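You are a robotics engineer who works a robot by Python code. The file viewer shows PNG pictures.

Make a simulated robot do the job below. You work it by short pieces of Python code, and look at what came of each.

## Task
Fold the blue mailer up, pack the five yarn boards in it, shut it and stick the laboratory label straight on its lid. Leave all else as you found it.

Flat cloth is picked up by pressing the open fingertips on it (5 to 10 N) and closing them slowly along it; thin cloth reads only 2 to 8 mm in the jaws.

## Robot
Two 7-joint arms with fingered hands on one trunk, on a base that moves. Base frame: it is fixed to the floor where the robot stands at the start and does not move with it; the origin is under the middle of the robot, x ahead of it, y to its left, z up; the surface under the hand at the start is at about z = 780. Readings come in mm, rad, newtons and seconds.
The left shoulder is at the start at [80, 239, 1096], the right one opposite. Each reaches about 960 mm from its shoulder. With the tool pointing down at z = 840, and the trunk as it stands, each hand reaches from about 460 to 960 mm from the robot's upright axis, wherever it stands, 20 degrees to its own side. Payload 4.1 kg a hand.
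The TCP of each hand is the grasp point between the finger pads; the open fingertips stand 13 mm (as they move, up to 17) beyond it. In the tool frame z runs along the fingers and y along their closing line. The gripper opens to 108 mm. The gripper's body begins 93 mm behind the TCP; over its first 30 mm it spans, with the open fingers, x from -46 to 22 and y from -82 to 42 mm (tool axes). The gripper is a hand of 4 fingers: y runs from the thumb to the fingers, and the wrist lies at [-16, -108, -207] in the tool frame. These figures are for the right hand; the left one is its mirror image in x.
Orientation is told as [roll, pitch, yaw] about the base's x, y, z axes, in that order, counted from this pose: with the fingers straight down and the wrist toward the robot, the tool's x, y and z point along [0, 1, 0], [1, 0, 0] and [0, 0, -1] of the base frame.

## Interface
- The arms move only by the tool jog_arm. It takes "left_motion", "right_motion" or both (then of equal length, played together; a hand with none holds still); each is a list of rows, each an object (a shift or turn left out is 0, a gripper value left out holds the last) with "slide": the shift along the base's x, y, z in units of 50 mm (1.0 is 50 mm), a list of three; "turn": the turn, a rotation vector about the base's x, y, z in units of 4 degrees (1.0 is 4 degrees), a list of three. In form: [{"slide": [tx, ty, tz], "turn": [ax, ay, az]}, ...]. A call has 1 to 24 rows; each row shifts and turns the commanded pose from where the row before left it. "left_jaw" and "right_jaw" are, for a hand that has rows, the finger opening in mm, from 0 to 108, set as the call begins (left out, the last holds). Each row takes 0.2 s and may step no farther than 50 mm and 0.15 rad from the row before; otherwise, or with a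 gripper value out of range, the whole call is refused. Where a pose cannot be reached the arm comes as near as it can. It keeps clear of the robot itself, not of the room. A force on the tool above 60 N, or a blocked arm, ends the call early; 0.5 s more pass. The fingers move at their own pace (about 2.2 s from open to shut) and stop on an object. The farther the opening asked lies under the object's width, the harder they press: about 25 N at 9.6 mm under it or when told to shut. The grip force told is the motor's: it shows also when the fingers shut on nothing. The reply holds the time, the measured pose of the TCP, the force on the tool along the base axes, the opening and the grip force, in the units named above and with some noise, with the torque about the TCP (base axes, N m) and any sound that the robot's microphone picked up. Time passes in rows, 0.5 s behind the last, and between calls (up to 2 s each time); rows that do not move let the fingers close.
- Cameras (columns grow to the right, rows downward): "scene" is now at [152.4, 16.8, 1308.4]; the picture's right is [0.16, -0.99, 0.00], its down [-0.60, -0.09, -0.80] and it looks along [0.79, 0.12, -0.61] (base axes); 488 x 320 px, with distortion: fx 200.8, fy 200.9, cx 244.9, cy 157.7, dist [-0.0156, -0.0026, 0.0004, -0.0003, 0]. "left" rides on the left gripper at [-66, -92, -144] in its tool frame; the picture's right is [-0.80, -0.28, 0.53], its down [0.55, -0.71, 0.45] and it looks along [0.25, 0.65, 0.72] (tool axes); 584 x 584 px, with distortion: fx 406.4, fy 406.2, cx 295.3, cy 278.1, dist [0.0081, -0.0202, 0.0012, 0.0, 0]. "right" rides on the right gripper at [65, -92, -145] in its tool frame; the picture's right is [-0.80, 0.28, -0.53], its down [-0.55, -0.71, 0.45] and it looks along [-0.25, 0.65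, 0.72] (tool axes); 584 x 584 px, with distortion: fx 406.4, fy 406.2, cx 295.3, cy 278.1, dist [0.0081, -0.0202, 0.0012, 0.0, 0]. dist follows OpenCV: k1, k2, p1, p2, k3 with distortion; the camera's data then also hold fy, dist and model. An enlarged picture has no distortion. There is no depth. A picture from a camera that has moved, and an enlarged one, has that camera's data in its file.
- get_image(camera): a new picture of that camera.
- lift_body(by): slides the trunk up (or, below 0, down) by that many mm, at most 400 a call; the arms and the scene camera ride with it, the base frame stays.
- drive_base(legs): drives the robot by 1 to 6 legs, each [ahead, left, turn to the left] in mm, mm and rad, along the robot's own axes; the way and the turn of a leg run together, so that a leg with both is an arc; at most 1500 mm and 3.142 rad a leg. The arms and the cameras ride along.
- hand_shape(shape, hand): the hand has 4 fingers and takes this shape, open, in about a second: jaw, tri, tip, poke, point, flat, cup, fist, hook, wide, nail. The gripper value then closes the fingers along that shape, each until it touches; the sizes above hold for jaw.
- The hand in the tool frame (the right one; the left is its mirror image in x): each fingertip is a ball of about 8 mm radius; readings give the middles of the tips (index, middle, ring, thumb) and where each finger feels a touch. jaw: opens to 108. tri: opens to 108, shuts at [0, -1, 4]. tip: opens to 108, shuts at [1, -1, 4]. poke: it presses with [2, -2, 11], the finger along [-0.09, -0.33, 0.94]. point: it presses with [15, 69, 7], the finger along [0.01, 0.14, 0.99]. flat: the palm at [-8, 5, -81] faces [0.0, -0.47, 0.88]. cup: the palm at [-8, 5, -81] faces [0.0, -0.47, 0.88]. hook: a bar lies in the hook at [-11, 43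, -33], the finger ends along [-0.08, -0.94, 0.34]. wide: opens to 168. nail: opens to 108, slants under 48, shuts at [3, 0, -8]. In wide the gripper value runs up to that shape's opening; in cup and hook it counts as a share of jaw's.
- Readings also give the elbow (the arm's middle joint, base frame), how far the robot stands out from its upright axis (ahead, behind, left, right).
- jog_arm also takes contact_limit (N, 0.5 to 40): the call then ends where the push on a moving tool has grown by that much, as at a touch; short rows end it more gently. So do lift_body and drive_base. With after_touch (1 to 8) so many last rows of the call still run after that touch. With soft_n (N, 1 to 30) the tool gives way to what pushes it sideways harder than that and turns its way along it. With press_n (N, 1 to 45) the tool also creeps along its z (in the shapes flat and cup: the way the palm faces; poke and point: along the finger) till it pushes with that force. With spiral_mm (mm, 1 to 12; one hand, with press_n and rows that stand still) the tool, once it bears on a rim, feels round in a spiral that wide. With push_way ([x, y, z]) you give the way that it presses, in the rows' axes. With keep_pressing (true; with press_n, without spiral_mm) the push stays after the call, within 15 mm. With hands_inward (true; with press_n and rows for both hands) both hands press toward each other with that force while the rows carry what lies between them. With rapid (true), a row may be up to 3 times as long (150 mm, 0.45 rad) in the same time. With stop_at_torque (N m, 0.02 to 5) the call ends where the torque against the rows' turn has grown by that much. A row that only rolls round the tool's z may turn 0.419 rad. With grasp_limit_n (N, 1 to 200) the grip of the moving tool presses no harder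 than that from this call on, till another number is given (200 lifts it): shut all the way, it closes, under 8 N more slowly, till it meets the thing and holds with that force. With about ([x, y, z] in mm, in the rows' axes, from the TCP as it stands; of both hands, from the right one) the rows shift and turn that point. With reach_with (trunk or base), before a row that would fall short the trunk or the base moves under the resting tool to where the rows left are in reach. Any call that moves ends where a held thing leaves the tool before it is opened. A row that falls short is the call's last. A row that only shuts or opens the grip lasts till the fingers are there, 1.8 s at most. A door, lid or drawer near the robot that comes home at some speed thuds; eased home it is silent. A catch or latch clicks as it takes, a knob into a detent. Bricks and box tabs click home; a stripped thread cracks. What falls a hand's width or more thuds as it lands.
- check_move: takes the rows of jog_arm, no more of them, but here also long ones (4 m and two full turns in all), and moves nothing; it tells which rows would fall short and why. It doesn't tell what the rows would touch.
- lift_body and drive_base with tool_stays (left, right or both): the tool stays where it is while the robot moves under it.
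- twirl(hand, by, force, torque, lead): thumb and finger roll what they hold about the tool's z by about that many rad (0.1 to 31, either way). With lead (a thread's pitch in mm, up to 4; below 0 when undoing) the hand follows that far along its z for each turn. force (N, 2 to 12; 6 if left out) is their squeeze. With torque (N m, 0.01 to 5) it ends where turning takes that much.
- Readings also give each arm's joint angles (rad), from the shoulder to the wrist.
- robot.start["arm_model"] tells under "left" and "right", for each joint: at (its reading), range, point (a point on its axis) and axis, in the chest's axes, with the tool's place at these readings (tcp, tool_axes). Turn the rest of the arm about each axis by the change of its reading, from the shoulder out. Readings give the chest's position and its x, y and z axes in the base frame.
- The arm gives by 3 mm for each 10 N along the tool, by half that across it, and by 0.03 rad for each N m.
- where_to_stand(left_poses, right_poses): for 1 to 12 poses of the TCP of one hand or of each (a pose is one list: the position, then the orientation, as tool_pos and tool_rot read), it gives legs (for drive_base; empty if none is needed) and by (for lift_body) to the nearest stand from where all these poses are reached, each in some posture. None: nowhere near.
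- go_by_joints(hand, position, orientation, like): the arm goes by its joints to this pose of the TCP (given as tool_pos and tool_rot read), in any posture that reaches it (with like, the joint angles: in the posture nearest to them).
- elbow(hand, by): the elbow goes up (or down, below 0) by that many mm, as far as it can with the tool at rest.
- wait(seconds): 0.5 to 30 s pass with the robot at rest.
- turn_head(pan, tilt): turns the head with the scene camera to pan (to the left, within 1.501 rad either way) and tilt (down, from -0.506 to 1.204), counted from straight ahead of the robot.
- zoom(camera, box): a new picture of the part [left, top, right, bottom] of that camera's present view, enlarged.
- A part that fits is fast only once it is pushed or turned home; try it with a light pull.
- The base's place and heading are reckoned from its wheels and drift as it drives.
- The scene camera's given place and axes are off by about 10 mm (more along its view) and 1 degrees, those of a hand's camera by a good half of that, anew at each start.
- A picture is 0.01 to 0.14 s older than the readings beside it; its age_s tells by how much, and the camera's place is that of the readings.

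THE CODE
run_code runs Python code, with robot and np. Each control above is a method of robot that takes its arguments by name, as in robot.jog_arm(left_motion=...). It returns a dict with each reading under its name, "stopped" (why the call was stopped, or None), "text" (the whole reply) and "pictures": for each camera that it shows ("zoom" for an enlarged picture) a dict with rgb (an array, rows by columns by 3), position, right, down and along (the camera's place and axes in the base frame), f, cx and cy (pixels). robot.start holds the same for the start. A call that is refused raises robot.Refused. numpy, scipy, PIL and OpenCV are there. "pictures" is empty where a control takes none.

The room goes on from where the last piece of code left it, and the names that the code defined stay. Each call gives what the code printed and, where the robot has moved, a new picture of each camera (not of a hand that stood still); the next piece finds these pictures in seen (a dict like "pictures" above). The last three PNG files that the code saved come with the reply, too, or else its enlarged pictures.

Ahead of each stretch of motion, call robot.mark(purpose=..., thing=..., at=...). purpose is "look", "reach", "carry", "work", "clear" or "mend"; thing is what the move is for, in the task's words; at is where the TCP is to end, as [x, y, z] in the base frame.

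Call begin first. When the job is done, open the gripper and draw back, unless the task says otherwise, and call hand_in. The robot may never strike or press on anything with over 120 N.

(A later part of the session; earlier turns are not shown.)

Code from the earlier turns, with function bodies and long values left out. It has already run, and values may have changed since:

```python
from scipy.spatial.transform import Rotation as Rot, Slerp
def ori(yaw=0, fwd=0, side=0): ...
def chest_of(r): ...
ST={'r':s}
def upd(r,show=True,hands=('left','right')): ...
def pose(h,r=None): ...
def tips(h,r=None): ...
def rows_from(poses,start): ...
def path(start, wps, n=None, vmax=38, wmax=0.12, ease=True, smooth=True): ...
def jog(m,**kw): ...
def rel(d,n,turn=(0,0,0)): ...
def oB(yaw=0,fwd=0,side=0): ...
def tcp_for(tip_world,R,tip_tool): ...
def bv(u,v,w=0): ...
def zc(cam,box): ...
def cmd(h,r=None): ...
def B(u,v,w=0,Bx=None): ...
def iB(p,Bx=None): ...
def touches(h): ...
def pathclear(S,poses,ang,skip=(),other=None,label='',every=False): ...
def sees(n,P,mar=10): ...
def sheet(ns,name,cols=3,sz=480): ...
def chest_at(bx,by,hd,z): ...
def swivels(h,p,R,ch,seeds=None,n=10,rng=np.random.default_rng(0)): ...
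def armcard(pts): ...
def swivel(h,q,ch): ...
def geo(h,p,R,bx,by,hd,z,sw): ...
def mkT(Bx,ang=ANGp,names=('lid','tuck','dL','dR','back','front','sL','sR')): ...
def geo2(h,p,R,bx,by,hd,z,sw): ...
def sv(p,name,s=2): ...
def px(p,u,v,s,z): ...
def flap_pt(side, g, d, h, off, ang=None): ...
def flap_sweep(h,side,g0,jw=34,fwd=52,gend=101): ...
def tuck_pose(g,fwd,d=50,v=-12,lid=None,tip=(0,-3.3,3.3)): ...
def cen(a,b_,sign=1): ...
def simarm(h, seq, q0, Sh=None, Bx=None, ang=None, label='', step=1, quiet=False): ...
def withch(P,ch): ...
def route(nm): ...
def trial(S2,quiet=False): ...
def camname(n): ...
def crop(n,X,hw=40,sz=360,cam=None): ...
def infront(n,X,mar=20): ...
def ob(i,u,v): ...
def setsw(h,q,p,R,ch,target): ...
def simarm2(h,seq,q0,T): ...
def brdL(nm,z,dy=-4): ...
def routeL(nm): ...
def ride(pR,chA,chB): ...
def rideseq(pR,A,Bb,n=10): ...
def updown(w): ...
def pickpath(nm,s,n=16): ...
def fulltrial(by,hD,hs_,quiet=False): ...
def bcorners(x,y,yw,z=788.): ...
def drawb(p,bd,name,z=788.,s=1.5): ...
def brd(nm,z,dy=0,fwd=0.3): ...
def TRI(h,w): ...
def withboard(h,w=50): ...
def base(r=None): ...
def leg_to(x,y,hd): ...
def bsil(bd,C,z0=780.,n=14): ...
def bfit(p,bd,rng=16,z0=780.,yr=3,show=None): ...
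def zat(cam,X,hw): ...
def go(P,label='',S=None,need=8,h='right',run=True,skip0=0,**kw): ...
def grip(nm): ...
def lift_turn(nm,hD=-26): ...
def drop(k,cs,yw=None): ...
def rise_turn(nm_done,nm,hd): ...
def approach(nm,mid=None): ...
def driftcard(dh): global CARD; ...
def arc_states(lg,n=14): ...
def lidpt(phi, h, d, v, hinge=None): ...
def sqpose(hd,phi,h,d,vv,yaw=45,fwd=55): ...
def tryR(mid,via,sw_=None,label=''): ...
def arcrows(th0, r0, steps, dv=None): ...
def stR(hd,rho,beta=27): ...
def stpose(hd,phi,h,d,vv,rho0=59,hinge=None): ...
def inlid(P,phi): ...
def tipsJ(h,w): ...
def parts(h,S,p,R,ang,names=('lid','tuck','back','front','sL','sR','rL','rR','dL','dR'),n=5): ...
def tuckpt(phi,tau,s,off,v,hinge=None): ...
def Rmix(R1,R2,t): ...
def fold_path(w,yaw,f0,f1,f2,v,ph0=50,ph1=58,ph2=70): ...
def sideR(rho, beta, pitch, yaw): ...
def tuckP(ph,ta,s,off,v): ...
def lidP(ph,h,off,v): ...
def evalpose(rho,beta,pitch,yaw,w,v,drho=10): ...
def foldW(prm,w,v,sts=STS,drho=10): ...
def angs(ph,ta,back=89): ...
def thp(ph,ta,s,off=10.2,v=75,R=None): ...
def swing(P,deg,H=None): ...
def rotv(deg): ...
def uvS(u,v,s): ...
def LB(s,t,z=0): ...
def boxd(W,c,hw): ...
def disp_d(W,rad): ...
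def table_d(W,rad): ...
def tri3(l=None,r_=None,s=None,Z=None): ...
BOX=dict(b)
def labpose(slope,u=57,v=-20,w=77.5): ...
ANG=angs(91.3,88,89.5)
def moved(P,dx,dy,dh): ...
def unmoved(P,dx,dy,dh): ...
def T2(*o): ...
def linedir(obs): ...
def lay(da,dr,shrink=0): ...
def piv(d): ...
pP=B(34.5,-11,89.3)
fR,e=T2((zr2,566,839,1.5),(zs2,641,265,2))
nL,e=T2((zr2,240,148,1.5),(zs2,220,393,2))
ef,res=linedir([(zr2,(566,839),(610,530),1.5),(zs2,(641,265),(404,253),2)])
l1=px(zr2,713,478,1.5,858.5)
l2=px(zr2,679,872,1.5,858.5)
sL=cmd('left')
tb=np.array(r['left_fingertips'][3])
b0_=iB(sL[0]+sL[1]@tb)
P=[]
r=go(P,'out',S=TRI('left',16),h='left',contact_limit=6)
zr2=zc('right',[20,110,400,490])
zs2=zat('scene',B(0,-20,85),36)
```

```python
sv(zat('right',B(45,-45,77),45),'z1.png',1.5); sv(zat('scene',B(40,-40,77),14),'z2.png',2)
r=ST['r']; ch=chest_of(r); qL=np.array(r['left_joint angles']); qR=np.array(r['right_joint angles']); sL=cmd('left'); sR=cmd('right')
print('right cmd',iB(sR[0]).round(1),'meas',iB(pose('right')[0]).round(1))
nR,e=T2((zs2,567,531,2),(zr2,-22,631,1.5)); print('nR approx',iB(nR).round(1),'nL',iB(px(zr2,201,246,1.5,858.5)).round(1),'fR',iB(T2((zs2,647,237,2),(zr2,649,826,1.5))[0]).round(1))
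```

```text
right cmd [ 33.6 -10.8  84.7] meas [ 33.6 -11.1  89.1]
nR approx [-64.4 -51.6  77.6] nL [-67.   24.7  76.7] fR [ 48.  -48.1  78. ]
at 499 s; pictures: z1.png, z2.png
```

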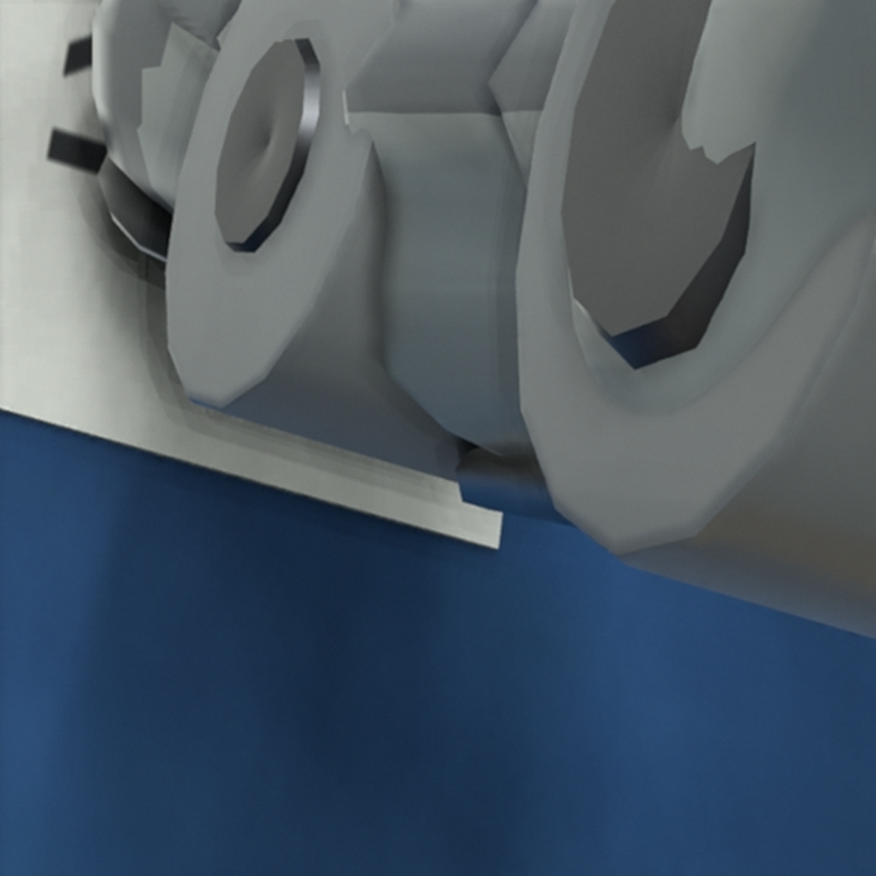

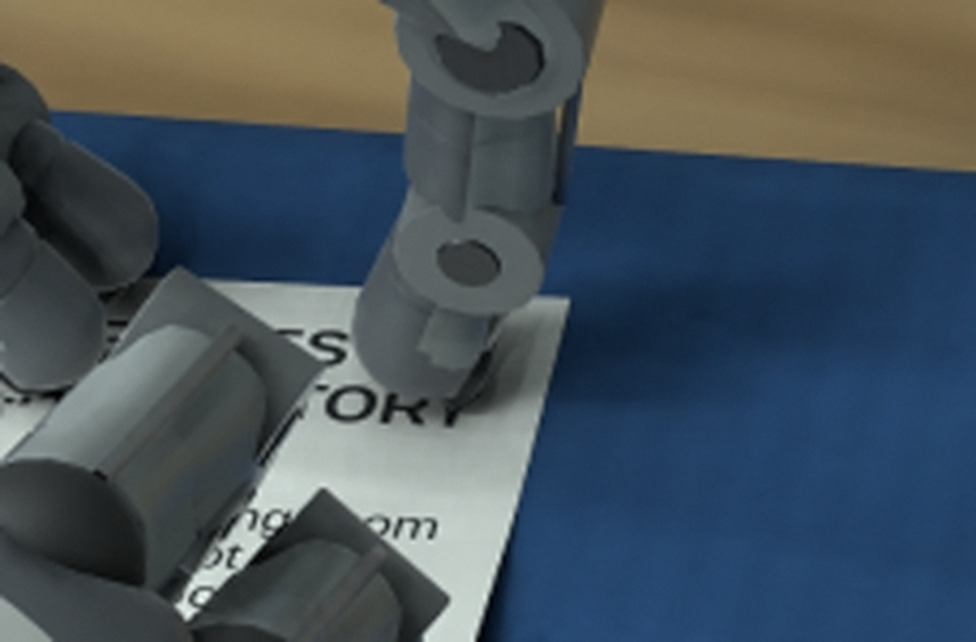

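```python
def wc(u,extra=0): return 84.9+0.026*(u-33.5)+extra
def dab(c0,u,v,extra=0,hold=2):
    c0=np.asarray(c0,float); c1=np.array([u,v,wc(u,extra)]); top=max(c0[2],c1[2])+15; d=c1-c0
    pts=[c0+[0,0,10],np.r_[c0[:2]+0.25*d[:2],top],np.r_[c0[:2]+0.85*d[:2],top-1],np.r_[c1[:2],c1[2]+7.5],np.r_[c1[:2],c1[2]+2.5],c1]+[c1]*(hold-1)
    return pts
c0=iB(sR[0]); Rr_=sR[1]
D1=dab(c0,48,-11,0.5); D2=dab(D1[-1],-3,-11,0.5,hold=3)
PR=[(B(*c),Rr_) for c in D1+D2]; n=len(PR)
RLp=ori(5,52); pLp=np.array([470,-10,975.])
PL=path(sL,[(sL[0]+[-4,22,26],None),(np.array([455,-140,960.]),Rmix(sL[1],RLp,0.5)),(pLp,RLp)],n=11); PL=PL+[PL[-1]]*(n-11)
pathclear(TRI('left',70),PL,ANG,label='L',other=(TRI('right',36),PR))
simarm('left',withch(PL,ch),qL,Sh=TRI('left',80),ang=ANG); simarm('right',withch(PR,ch),qR,Sh=TRI('right',36),ang=ANG)
m={'left_motion':rows_from(PL,sL),'right_motion':rows_from(PR,sR)}
print([round(np.linalg.norm(x['slide'])*50) for x in m['left_motion']],[round(np.linalg.norm(x['slide'])*50) for x in m['right_motion']])
t=robot.check_move(**m)['text']; print(t[:22]); assert 'fall short' not in t
print(t)
```

```text
L [(0, 13.1, 'thumb', 'front'), (1, 30.1, 'thumb', 'front'), (2, 41.9, 'thumb', 'front'), (3, 51.9, 'thumb', 'front'), (4, 59.7, 'thumb', 'front'), (5, 61.8, 'thumb', 'rL'), (6, 67.3, 'thumb', 'rL'), (7, 78.5, 'thumb', 'rL'), (8, 94.0, 'thumb', 'rL'), (9, 108.2, 'thumb', 'rL'), (10, 115.6, 'thumb', 'sL'), (11, 115.6, 'thumb', 'sL'), (12, 115.6, 'thumb', 'sL'), (13, 115.6, 'thumb', 'sL'), (14, 115.6, 'thumb', 'sL')]
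 q [ 0.16  0.61 -0.01  2.08  0.31 -0.61  0.36] sw [ 33. 441.] elb [-49. -50. 842.] {'card': (452, 10), 'box': (181, 0), 'table': (164, 0), 'hcard': (371, 10), 'hbox': (10, 0), 'hdisp': (374, 14), 'wall': (568, 14), 'marg': (25, 3), 'err': (0, 14)}
 q [ 1.08  0.15 -0.77  1.37  1.04 -1.28 -0.19] sw [ 44. 634.] elb [ 368. -633.  985.] {'card': (663, 6), 'box': (155, 14), 'table': (143, 14), 'hcard': (538, 2), 'hbox': (-2, 14), 'hdisp': (464, 4), 'wall': (453, 3), 'marg': (52, 6), 'err': (0, 14)}
[16, 26, 27, 28, 28, 27, 27, 27, 28, 22, 11, 0, 0, 0, 0] [10, 7, 9, 7, 5, 2, 0, 10, 14, 31, 11, 5, 2, 0, 0]
every row is in reach

every row is in reach
left fingertips at the last pose, as now bent (base frame): [[481.0, -20.0, 983.0], [479.0, 0.0, 983.0], [413.0, 11.0, 1005.0], [460.0, -12.0, 960.0]]
right fingertips at the last pose, as now bent (base frame): [[507.0, -210.0, 860.0], [526.0, -209.0, 861.0], [542.0, -240.0, 925.0], [516.0, -255.0, 862.0]]
at 499 s; pictures: scene
```

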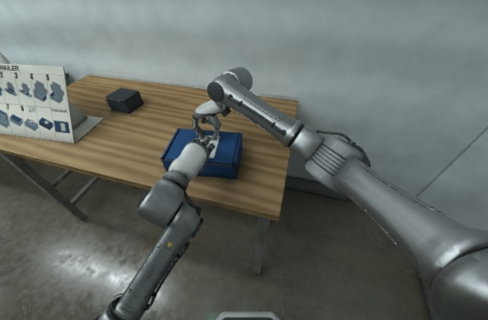

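```python
t=robot.check_move(right_motion=rel([0,0,0],1))['text']; print(t); print(tips('right').round(1)); print(ST['r']['right_fingertips'])
t=robot.check_move(right_motion=rel([0,0,20],1))['text']; print(t)
```

```text
every row is in reach
right fingertips at the last pose, as now bent (base frame): [[544.0, -205.0, 860.0], [563.0, -205.0, 861.0], [579.0, -235.0, 925.0], [552.0, -250.0, 862.0]]
[[ 542.4 -205.2  867.1]
 [ 561.5 -203.7  868. ]
 [ 577.1 -235.   931.7]
 [ 551.6 -249.5  869.2]]
[[9.4, 21.5, 3.9], [-9.7, 23.6, 3.1], [-26.5, -6.9, -60.7], [-1.2, -22.5, 1.6]]
every row is in reach
right fingertips at the last pose, as now bent (base frame): [[544.0, -205.0, 880.0], [563.0, -205.0, 881.0], [579.0, -235.0, 945.0], [552.0, -250.0, 882.0]]
at 499 s; pictures: scene
```

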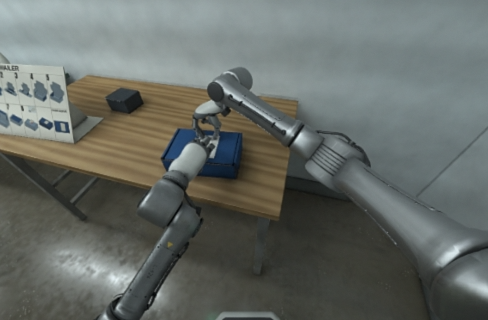

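```python
def dab(c0,u,v,extra=0,hold=2):
    c0=np.asarray(c0,float); c1=np.array([u,v,wc(u,extra)]); top=max(c0[2],c1[2])+18; d=c1-c0
    return [c0+[0,0,12],np.r_[c0[:2]+0.25*d[:2],top],np.r_[c0[:2]+0.85*d[:2],top-1],np.r_[c1[:2],c1[2]+9],np.r_[c1[:2],c1[2]+3],c1]+[c1]*(hold-1)
D1=dab(c0,48,-11,0.3); D2=dab(D1[-1],-3,-11,0.3,hold=3)
PR=[(B(*c),Rr_) for c in D1+D2]
m={'left_motion':rows_from(PL,sL),'right_motion':rows_from(PR,sR)}
robot.mark(purpose='work',thing='laboratory label',at=[float(x) for x in B(-3,-11,88.5)])
r=jog(m,left_jaw=100); print(iB(pose('right')[0]).round(1)); touches('right'); cR=D2[-1]
zr2=zc('right',[20,110,440,530]); zs2=zat('scene',B(0,-10,80),40)
sv(zr2,'z2.png',1.5); sv(zs2,'z3.png',2)
```

```text
t 503.0 stopped: None
  left pos [468.4, -11.1, 974.1] rpy [ -0.1 -52.3   4.8] F [0.1, -0.1, -0.2] T [-0.02, -0.01, 0.02] w 98.9 g 0.0
  right pos [516.1, -231.7, 870.7] rpy [-0.5 -0.2 88.1] F [-0.6, 1.6, 16.1] T [-0.16, -0.06, -0.09] w 35.5 g 0.2
  > left_mean force: [-0.05, -0.11, 0.14]
  > right_mean force: [0.17, 0.27, 15.45]
  > right_touch: [-, [-13.0, 23.6, 13.5], -, [2.4, -30.3, 12.1]]
  > left joints allow a turn about the tool's z of: [0.873, -1.396]
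  > right joints allow a turn about the tool's z of: [2.094, -0.873]
[ -1.7 -11.4  88.9]
  touches(box) right [None, [14.9, 9.9, 75.6], None, [-8.7, -40.9, 76.7]]
at 503 s; pictures: scene, right, left, z2.png, z3.png
```

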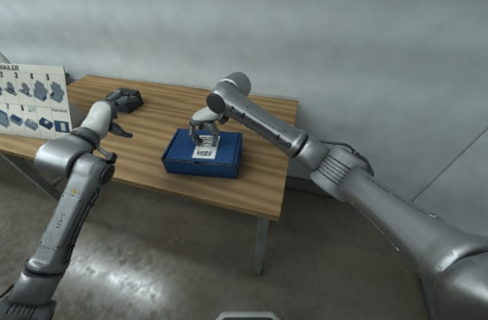

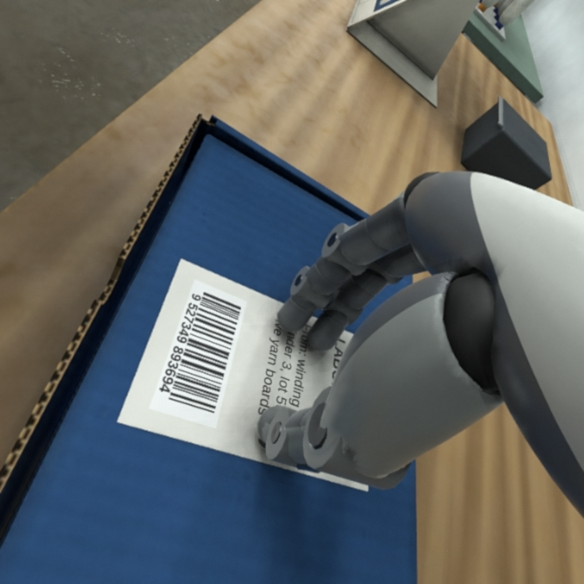

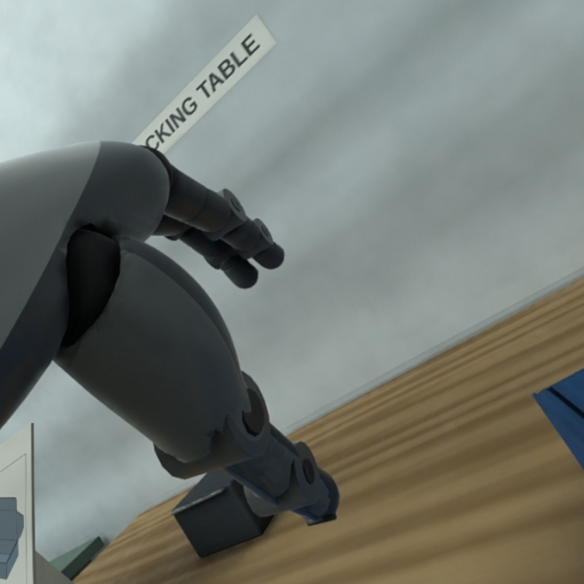

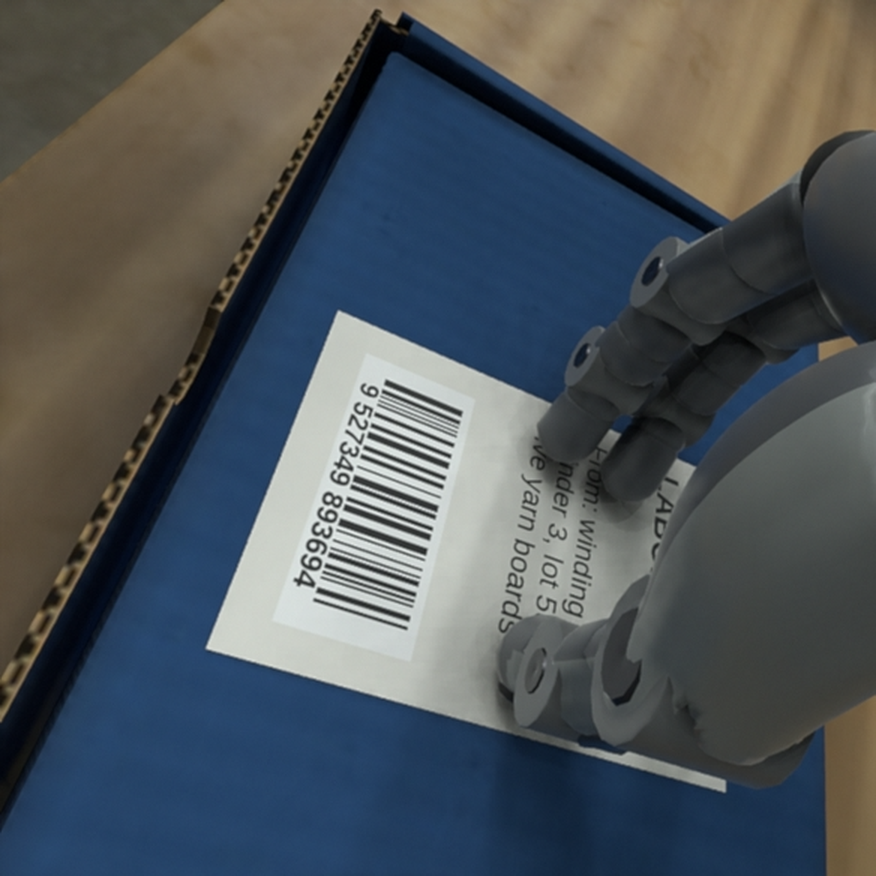

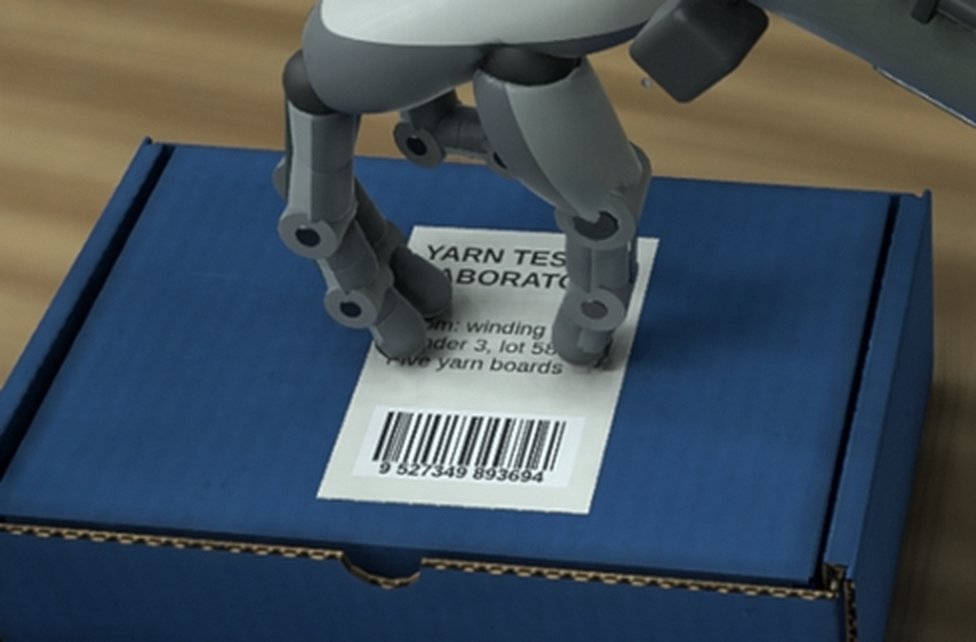

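```python
D3=dab(cR,-30,-11.5,1.3); D4=dab(D3[-1],-54,-12,1.6,hold=3)
R4=rotv(4)@Rr_
PR=[(B(*c),Rmix(Rr_,R4,min(1,i/2.)) if i<2 else R4) for i,c in enumerate(D3+D4)]
r=ST['r']; simarm('right',withch(PR,chest_of(r)),np.array(r['right_joint angles']),Sh=TRI('right',36),ang=ANG)
m={'right_motion':rows_from(PR,(B(*cR),Rr_))}
t=robot.check_move(**m)['text']; print(t[:22]); assert 'fall short' not in t
robot.mark(purpose='work',thing='laboratory label',at=[float(x) for x in B(-54,-12,87.5)])
r=jog(m); print(iB(pose('right')[0]).round(1)); touches('right'); cR=D4[-1]
zr2=zc('right',[60,110,480,530]); zs2=zat('scene',B(0,-10,80),40)
sv(zr2,'z2.png',1.5); sv(zs2,'z3.png',2)
```

```text
q [ 0.99  0.18 -0.82  1.63  0.89 -1.32 -0.05] sw [ 44. 579.] elb [ 356. -654.  953.] {'card': (674, 0), 'box': (150, 14), 'table': (111, 14), 'hcard': (544, 0), 'hbox': (-1, 14), 'hdisp': (488, 0), 'wall': (504, 0), 'marg': (56, 0), 'err': (0, 14)}
every row is in reach

t 506.4 stopped: None
  left pos [468.6, -11.2, 973.9] rpy [ -0.1 -52.1   4.8] F [0.1, -0.9, 1.2] T [-0.03, 0.0, 0.01] w 98.9 g 0.1
  right pos [466.1, -238.2, 870.1] rpy [-4.  -0.7 88. ] F [-0.9, -0.8, 10.9] T [-0.29, 0.04, -0.02] w 36.3 g 0.1
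  > left_mean force: [0.3, -0.12, 0.02]
  > right_mean force: [0.13, -0.66, 10.83]
  > right_touch: [[13.6, 26.7, 13.2], -, -, [1.7, -28.8, 12.8]]
  > right joints allow a turn about the tool's z of: [1.745, -1.571]
[-52.1 -11.7  88.3]
  touches(box) right [[-60.4, 16.9, 74.5], None, None, [-57.5, -39.8, 75.1]]
at 506 s; pictures: scene, right, z2.png, z3.png
```

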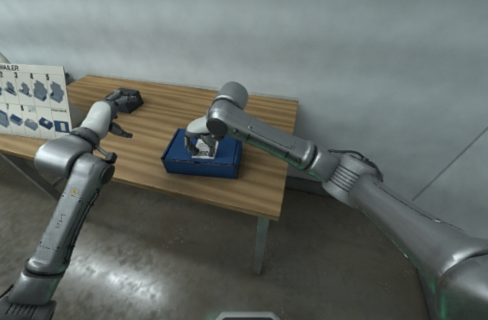

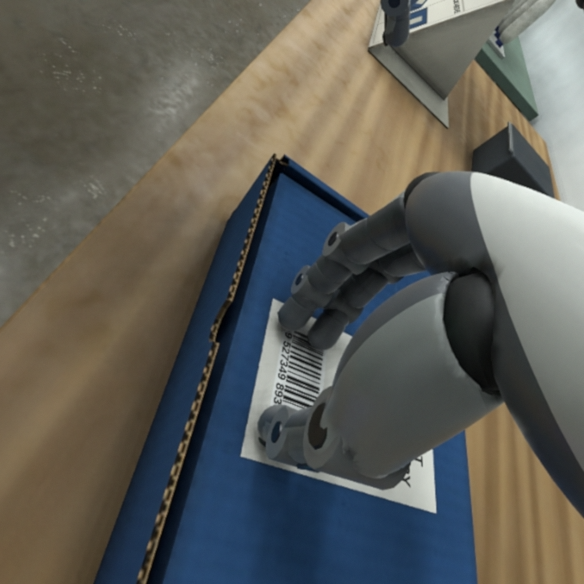

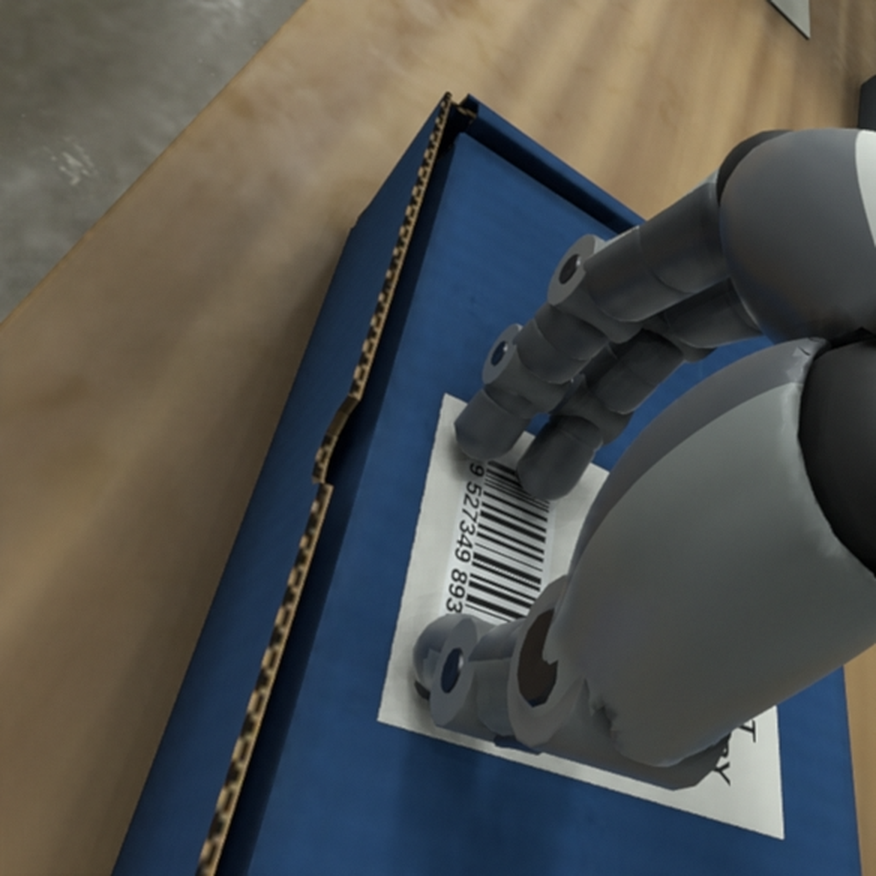

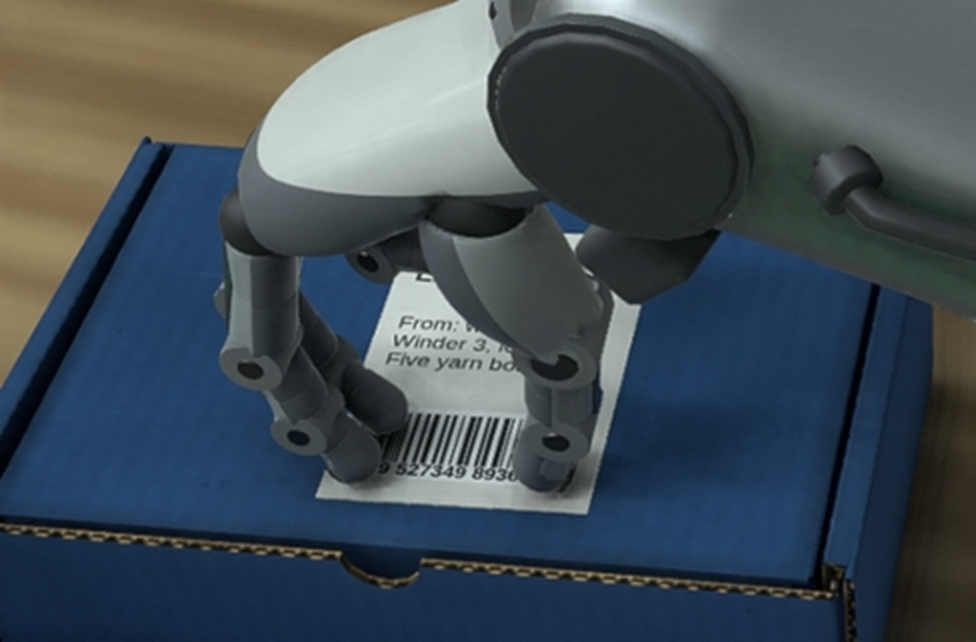

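```python
t=robot.check_move(right_motion=rel([0,0,0],1))['text']; print(t); print(tips('right').round(1))
c=np.array(cR); R5=rotv(2)@Rr_
pts=[c+[0,0,10],c+[0.7,0,15],c+[1.5,0,15],c+[2,0,12.5],c+[2,0,8]]
PR=[(B(*x),Rmix(R4,R5,min(1,(i+1)/3.))) for i,x in enumerate(pts)]
m={'right_motion':rows_from(PR,(B(*cR),R4))}
robot.mark(purpose='work',thing='laboratory label',at=[float(x) for x in B(-51,-12,88)])
r=jog(m,right_jaw=7); print(iB(pose('right')[0]).round(1),iB(tips('right')).round(1)); touches('right')
```

```text
every row is in reach
right fingertips at the last pose, as now bent (base frame): [[457.0, -213.0, 859.0], [475.0, -214.0, 861.0], [488.0, -248.0, 925.0], [467.0, -265.0, 861.0]]
[[ 458.7 -211.7  865.9]
 [ 475.7 -212.4  865.9]
 [ 488.6 -247.2  932.4]
 [ 467.4 -264.6  867.3]]
t 508.4 stopped: None
  left pos [467.7, -10.9, 973.2] rpy [ -0.1 -52.1   4.8] F [-0.3, -0.5, 0.3] T [0.0, 0.03, 0.0] w 98.9 g 0.1
  right pos [467.5, -239.4, 871.3] rpy [-2.  -0.4 88.1] F [-0.4, 0.7, 0.1] T [0.03, 0.04, -0.01] w 8.6 g 0.1
  > right joints allow a turn about the tool's z of: [1.745, -1.396]
[-50.9 -13.   89.5] [[-58.2  -0.5  85.5]
 [-40.7  -3.6  86.2]
 [-27.5 -24.2 150.3]
 [-52.6 -25.2  86.9]]
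  touches(box) right []
at 508 s; pictures: scene, right
```

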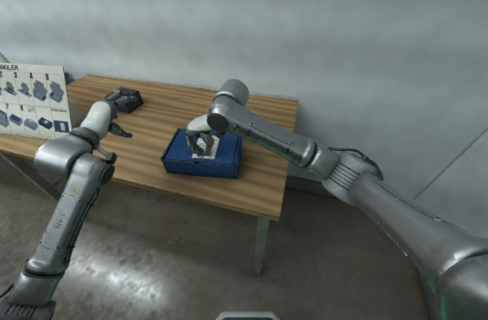

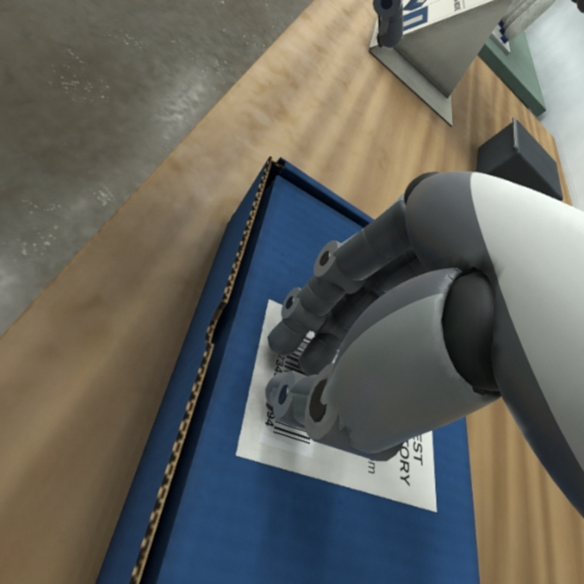

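```python
robot.mark(purpose='work',thing='laboratory label',at=[float(x) for x in B(32,-10.5,89)])
rows=rel([0,0,-2.5],1)+rel([0,0,0],2)+rel(bv(4,0.1,0.1),1)+rel(bv(75,2.2,1.9),9)+rel(bv(4,0.1,0.1),1)+rel([0,0,0],1)
r=jog({'right_motion':rows},press_n=8); print(iB(pose('right')[0]).round(1)); touches('right')
zs2=zat('scene',B(0,-10,80),40); sv(zs2,'z3.png',2)
```

```text
t 511.8 stopped: None
  left pos [467.3, -11.1, 973.5] rpy [ -0.1 -52.1   4.8] F [0.0, -0.2, 0.6] T [-0.01, 0.02, -0.02] w 98.9 g 0.1
  right pos [548.2, -224.3, 871.7] rpy [-1.9 -0.3 88. ] F [-4.0, -0.6, 7.0] T [-0.1, 0.07, -0.08] w 8.3 g 0.0
  > right_touch: [-, -, -, [4.2, -18.4, 12.8]]
  > right joints allow a turn about the tool's z of: [2.094, -0.698]
[31.1 -8.  89.9]
  touches(box) right [None, None, None, [24.5, -25.5, 76.9]]
at 512 s; pictures: scene, right, z3.png
```

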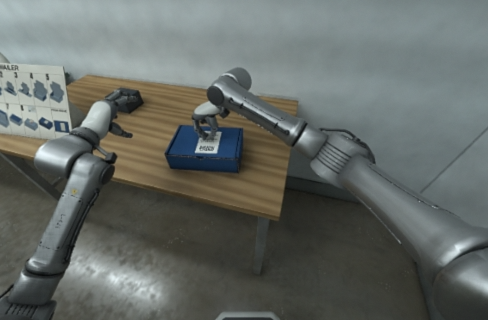

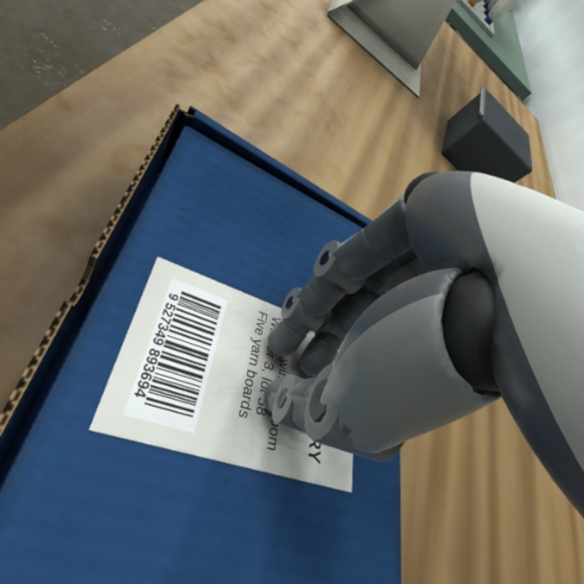

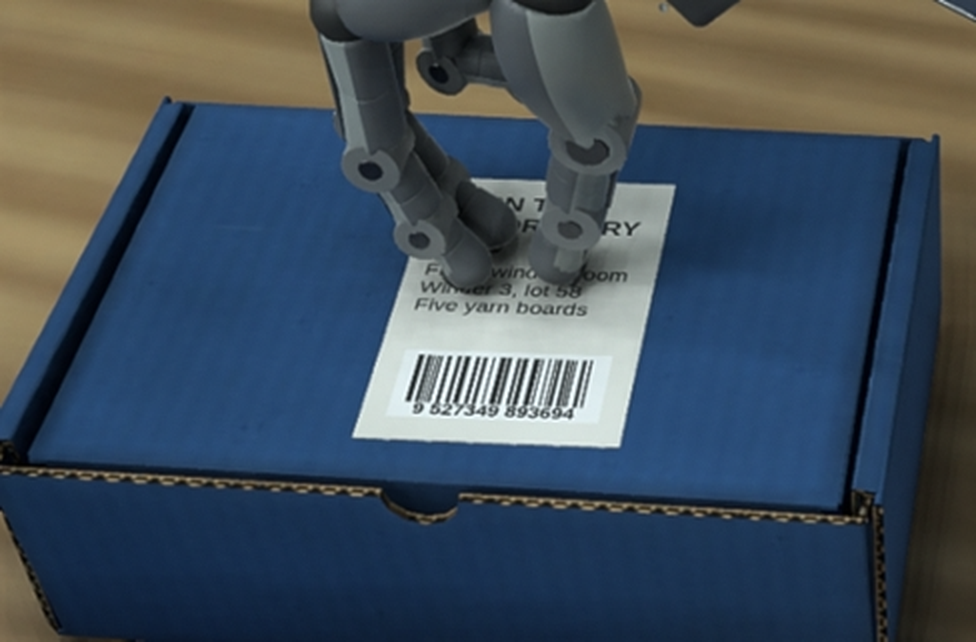

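```python
sR=cmd('right'); Rq=Rot.from_rotvec(bv(1,0,0)*np.radians(-2)).as_matrix()@sR[1]
pts=[(-1,0,9),(6,0,14),(22,-1,13),(26,-1,6),(26,-1,1),(26,-1,-1.8),(26,-1,-1.8),(26,-1,-1.8)]
PR=[(sR[0]+bv(*x),Rmix(sR[1],Rq,min(1,i/2.))) for i,x in enumerate(pts)]
robot.mark(purpose='work',thing='laboratory label',at=[float(x) for x in pose('right')[0]+bv(26,-1,0)])
r=upd(robot.jog_arm(right_motion=rows_from(PR,sR)),hands=('right',)); touches('right')
sR=cmd('right'); RO=oB(70,30,0); pO=np.array([540,-430,985.])
P=path(sR,[(sR[0]+[0,-3,32],None),(sR[0]+[-8,-80,90],Rmix(sR[1],RO,0.45)),(pO,RO)],n=11)
pathclear(TRI('right',80),P,ANG,label='R')
robot.mark(purpose='clear',thing='blue mailer',at=[float(x) for x in pO])
r=go(P,'away',S=TRI('right',100),h='right',right_jaw=100)
zs2=zat('scene',B(22,0,70),48); sv(zs2,'z1.png',2)
zr2=zat('right',B(15,-10,77),130); sv(zr2,'z2.png',1.5)
```

```text
t 513.9 stopped: None
  right pos [575.8, -222.3, 871.4] rpy [-2.3  1.3 87.9] F [1.0, 0.8, 9.7] T [0.1, 0.02, -0.03] w 7.4 g 0.1
  > left_mean force: [-0.15, -0.19, -0.01]
  > right_mean force: [-0.3, -0.7, 10.31]
  > right_touch: [[6.1, 10.9, 12.9], -, -, -]
  > right joints allow a turn about the tool's z of: [2.094, -0.349]
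  touches(box) right [[54.9, 1.9, 76.2], None, None, None]
R [(0, 13.1, 'index', 'lid'), (1, 37.7, 'index', 'lid'), (2, 54.8, 'thumb', 'lid'), (3, 68.3, 'thumb', 'lid'), (4, 76.5, 'thumb', 'rR'), (5, 85.3, 'thumb', 'rR'), (6, 98.0, 'thumb', 'rR'), (7, 113.2, 'thumb', 'rR'), (8, 130.0, 'thumb', 'rR'), (9, 140.9, 'index', 'rR'), (10, 144.9, 'index', 'rR')]
away q [ 0.7   0.61 -0.38  2.02  1.2  -1.06 -0.11] sw [ 42. 490.] elb [ 331. -855.  929.] {'card': (655, 0), 'box': (181, 0), 'table': (87, 10), 'hcard': (527, 0), 'hbox': (13, 0), 'hdisp': (451, 0), 'wall': (450, 0), 'marg': (49, 10), 'err': (0, 10)}
t 516.5 stopped: None
  right pos [539.0, -431.1, 983.4] rpy [  0.2 -30.   77.2] F [-0.2, 0.0, 0.2] T [0.0, 0.01, 0.01] w 100.7 g 0.1
  > right joints allow a turn about the tool's z of: [1.745, -3.316]
  q [0.689, 0.609, -0.377, 2.04, 1.197, -1.068, -0.106] [ 42. 485.] elbow [330.3, -857.2, 927.1]
at 517 s; pictures: scene, right, z1.png, z2.png
```

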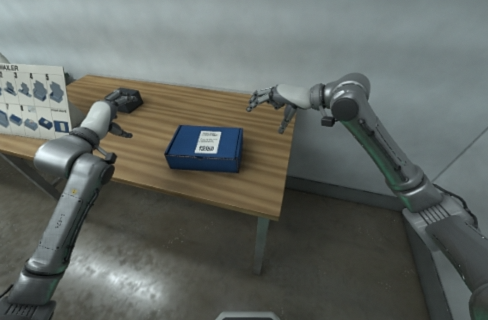

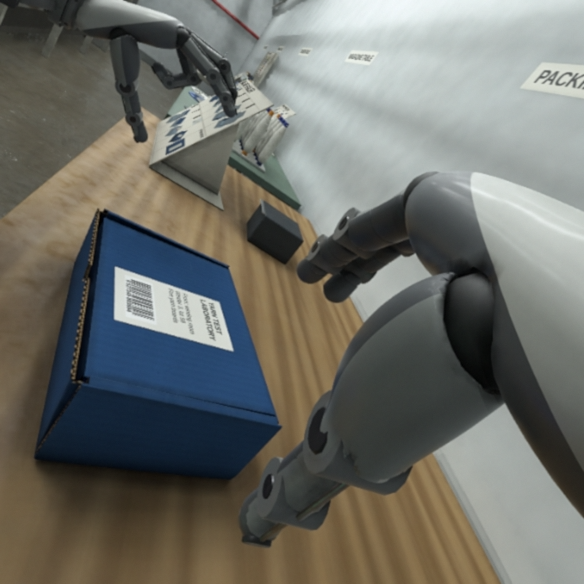

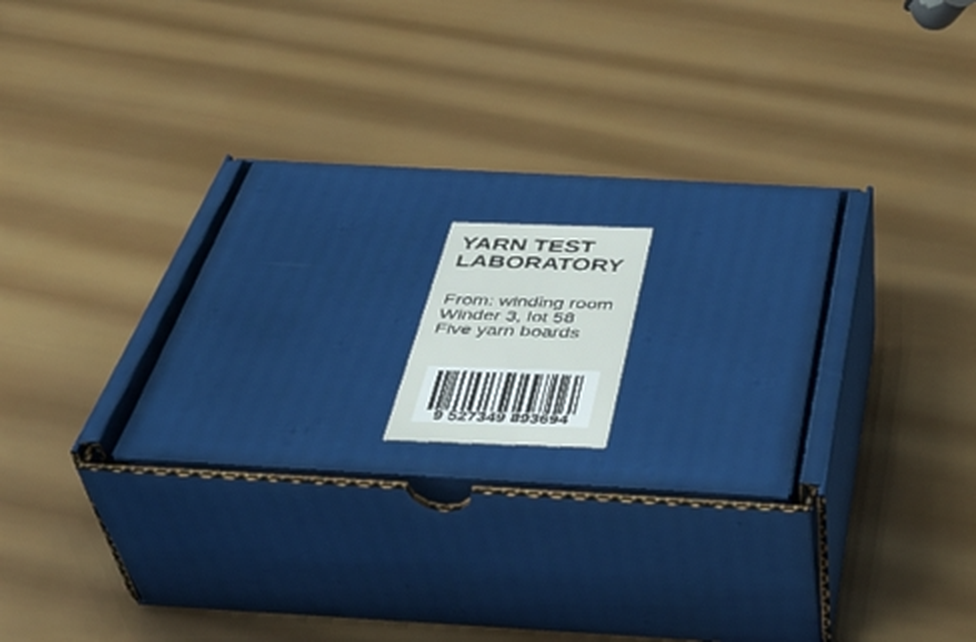

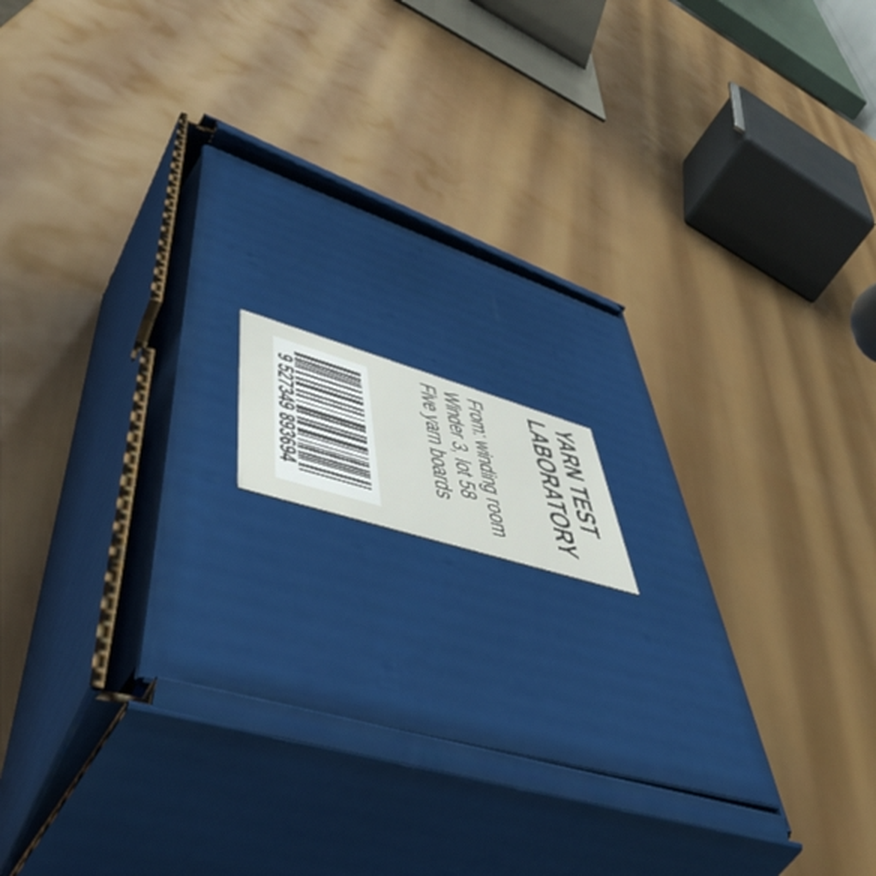

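```python
Lc={k:T2((zs2,*s,2),(zr2,*q,1.5))[0] for k,s,q in [('fL',(452,222),(589,429)),('fR',(653,227),(639,594)),('nR',(606,448),(237,488)),('nL',(383,440),(241,309))]}
Rm_={k:T2((zs2,*s,2),(zr2,*q,1.5))[0] for k,s,q in [('BL',(228,155),(626,306)),('BR',(873,187),(803,845)),('FL',(77,446),(203,115)),('FR',(825,486),(127,700))]}
yw=np.mean([np.degrees(np.arctan2(Rm_['BR'][0]-Rm_['BL'][0],Rm_['BL'][1]-Rm_['BR'][1])),np.degrees(np.arctan2(Rm_['FR'][0]-Rm_['FL'][0],Rm_['FL'][1]-Rm_['FR'][1]))])
BOX.update(yaw=yw,c=np.mean(list(Rm_.values()),0)[:2]); print(BOX)
for k,X in Lc.items(): print(k,iB(X).round(1))
d=(Lc['fL']+Lc['fR']-Lc['nL']-Lc['nR'])/2; print('skew',round(np.degrees(np.arctan2(d[1],d[0]))-yw,1),'centre',iB(np.mean(list(Lc.values()),0)).round(1))
r=upd(robot.wait(seconds=5),show=False)
zs3=zat('scene',B(0,0,70),48); sv(zs3,'z1.png',2)
zr3=zc('right',[20,190,300,490]); sv(zr3,'z2.png',1.5)
sv(zc('scene',[0,50,310,253]),'z3.png',2)
```

```text
{'c': array([ 539.68, -220.03]), 'yaw': np.float64(8.67151217142495), 'z': 781.8, 'roll': 0, 'pitch': 0}
fL [48.4 30.  76.8]
fR [ 51.  -46.2  77.2]
nR [-63.  -49.8  73.4]
nL [-65.4  26.3  73.6]
skew 1.8 centre [-7.2 -9.9 75.3]
at 522 s; pictures: scene, z1.png, z2.png, z3.png
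```

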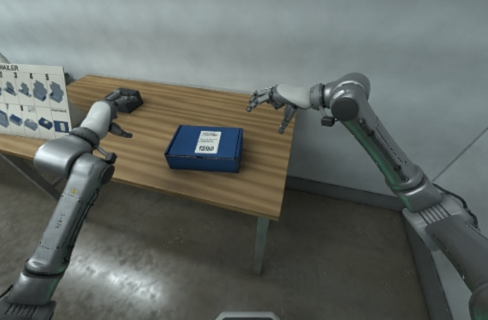

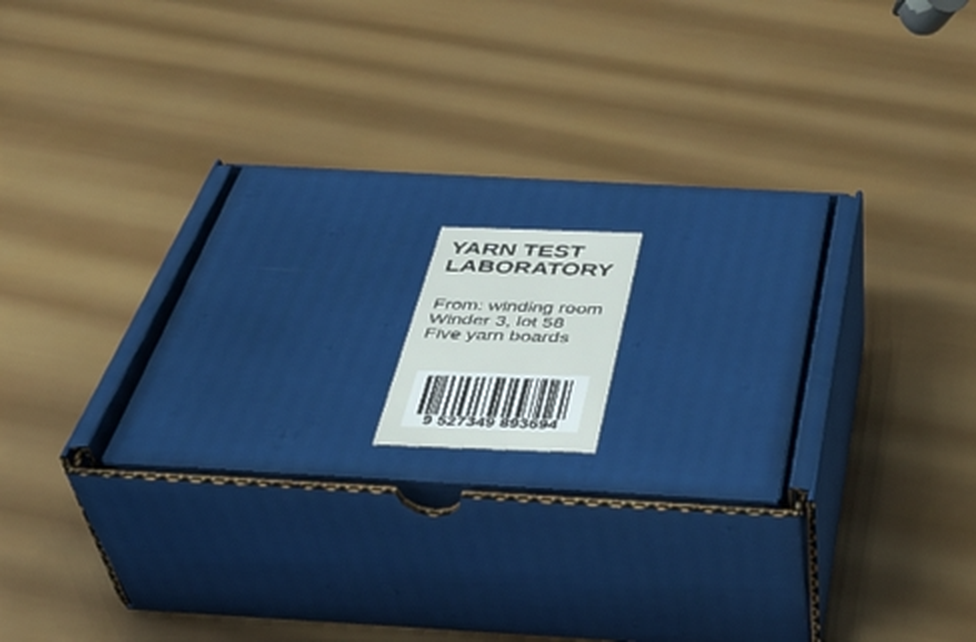

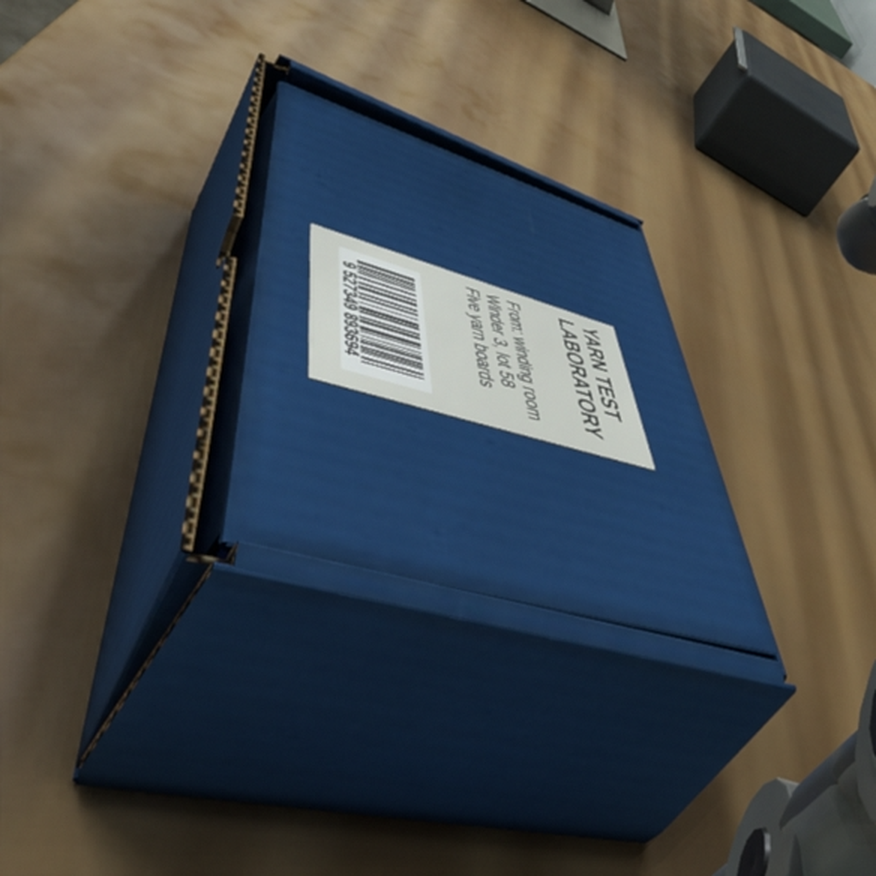

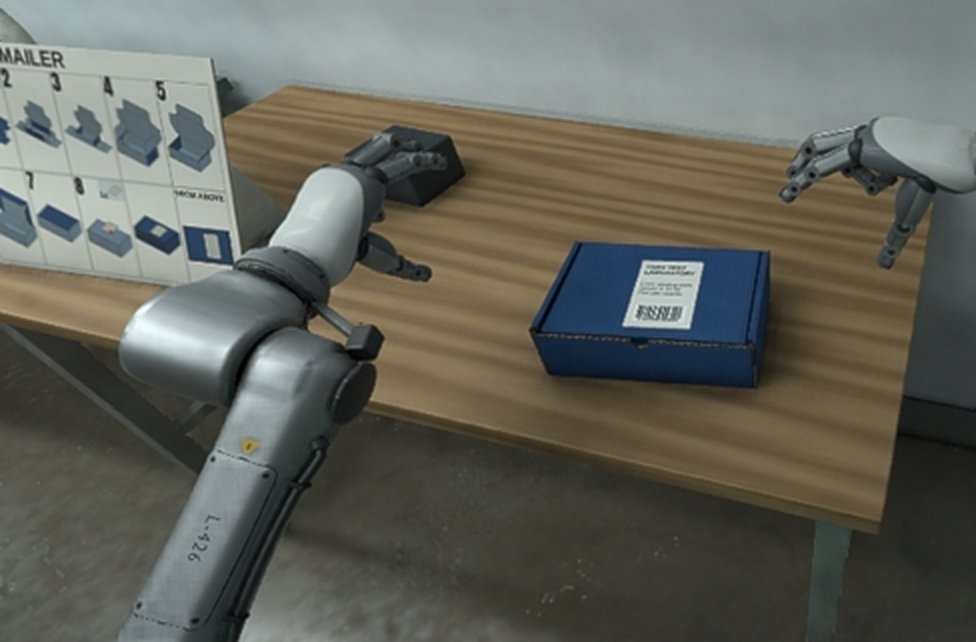

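Request:
hand_in()

```text
Handed in.
```

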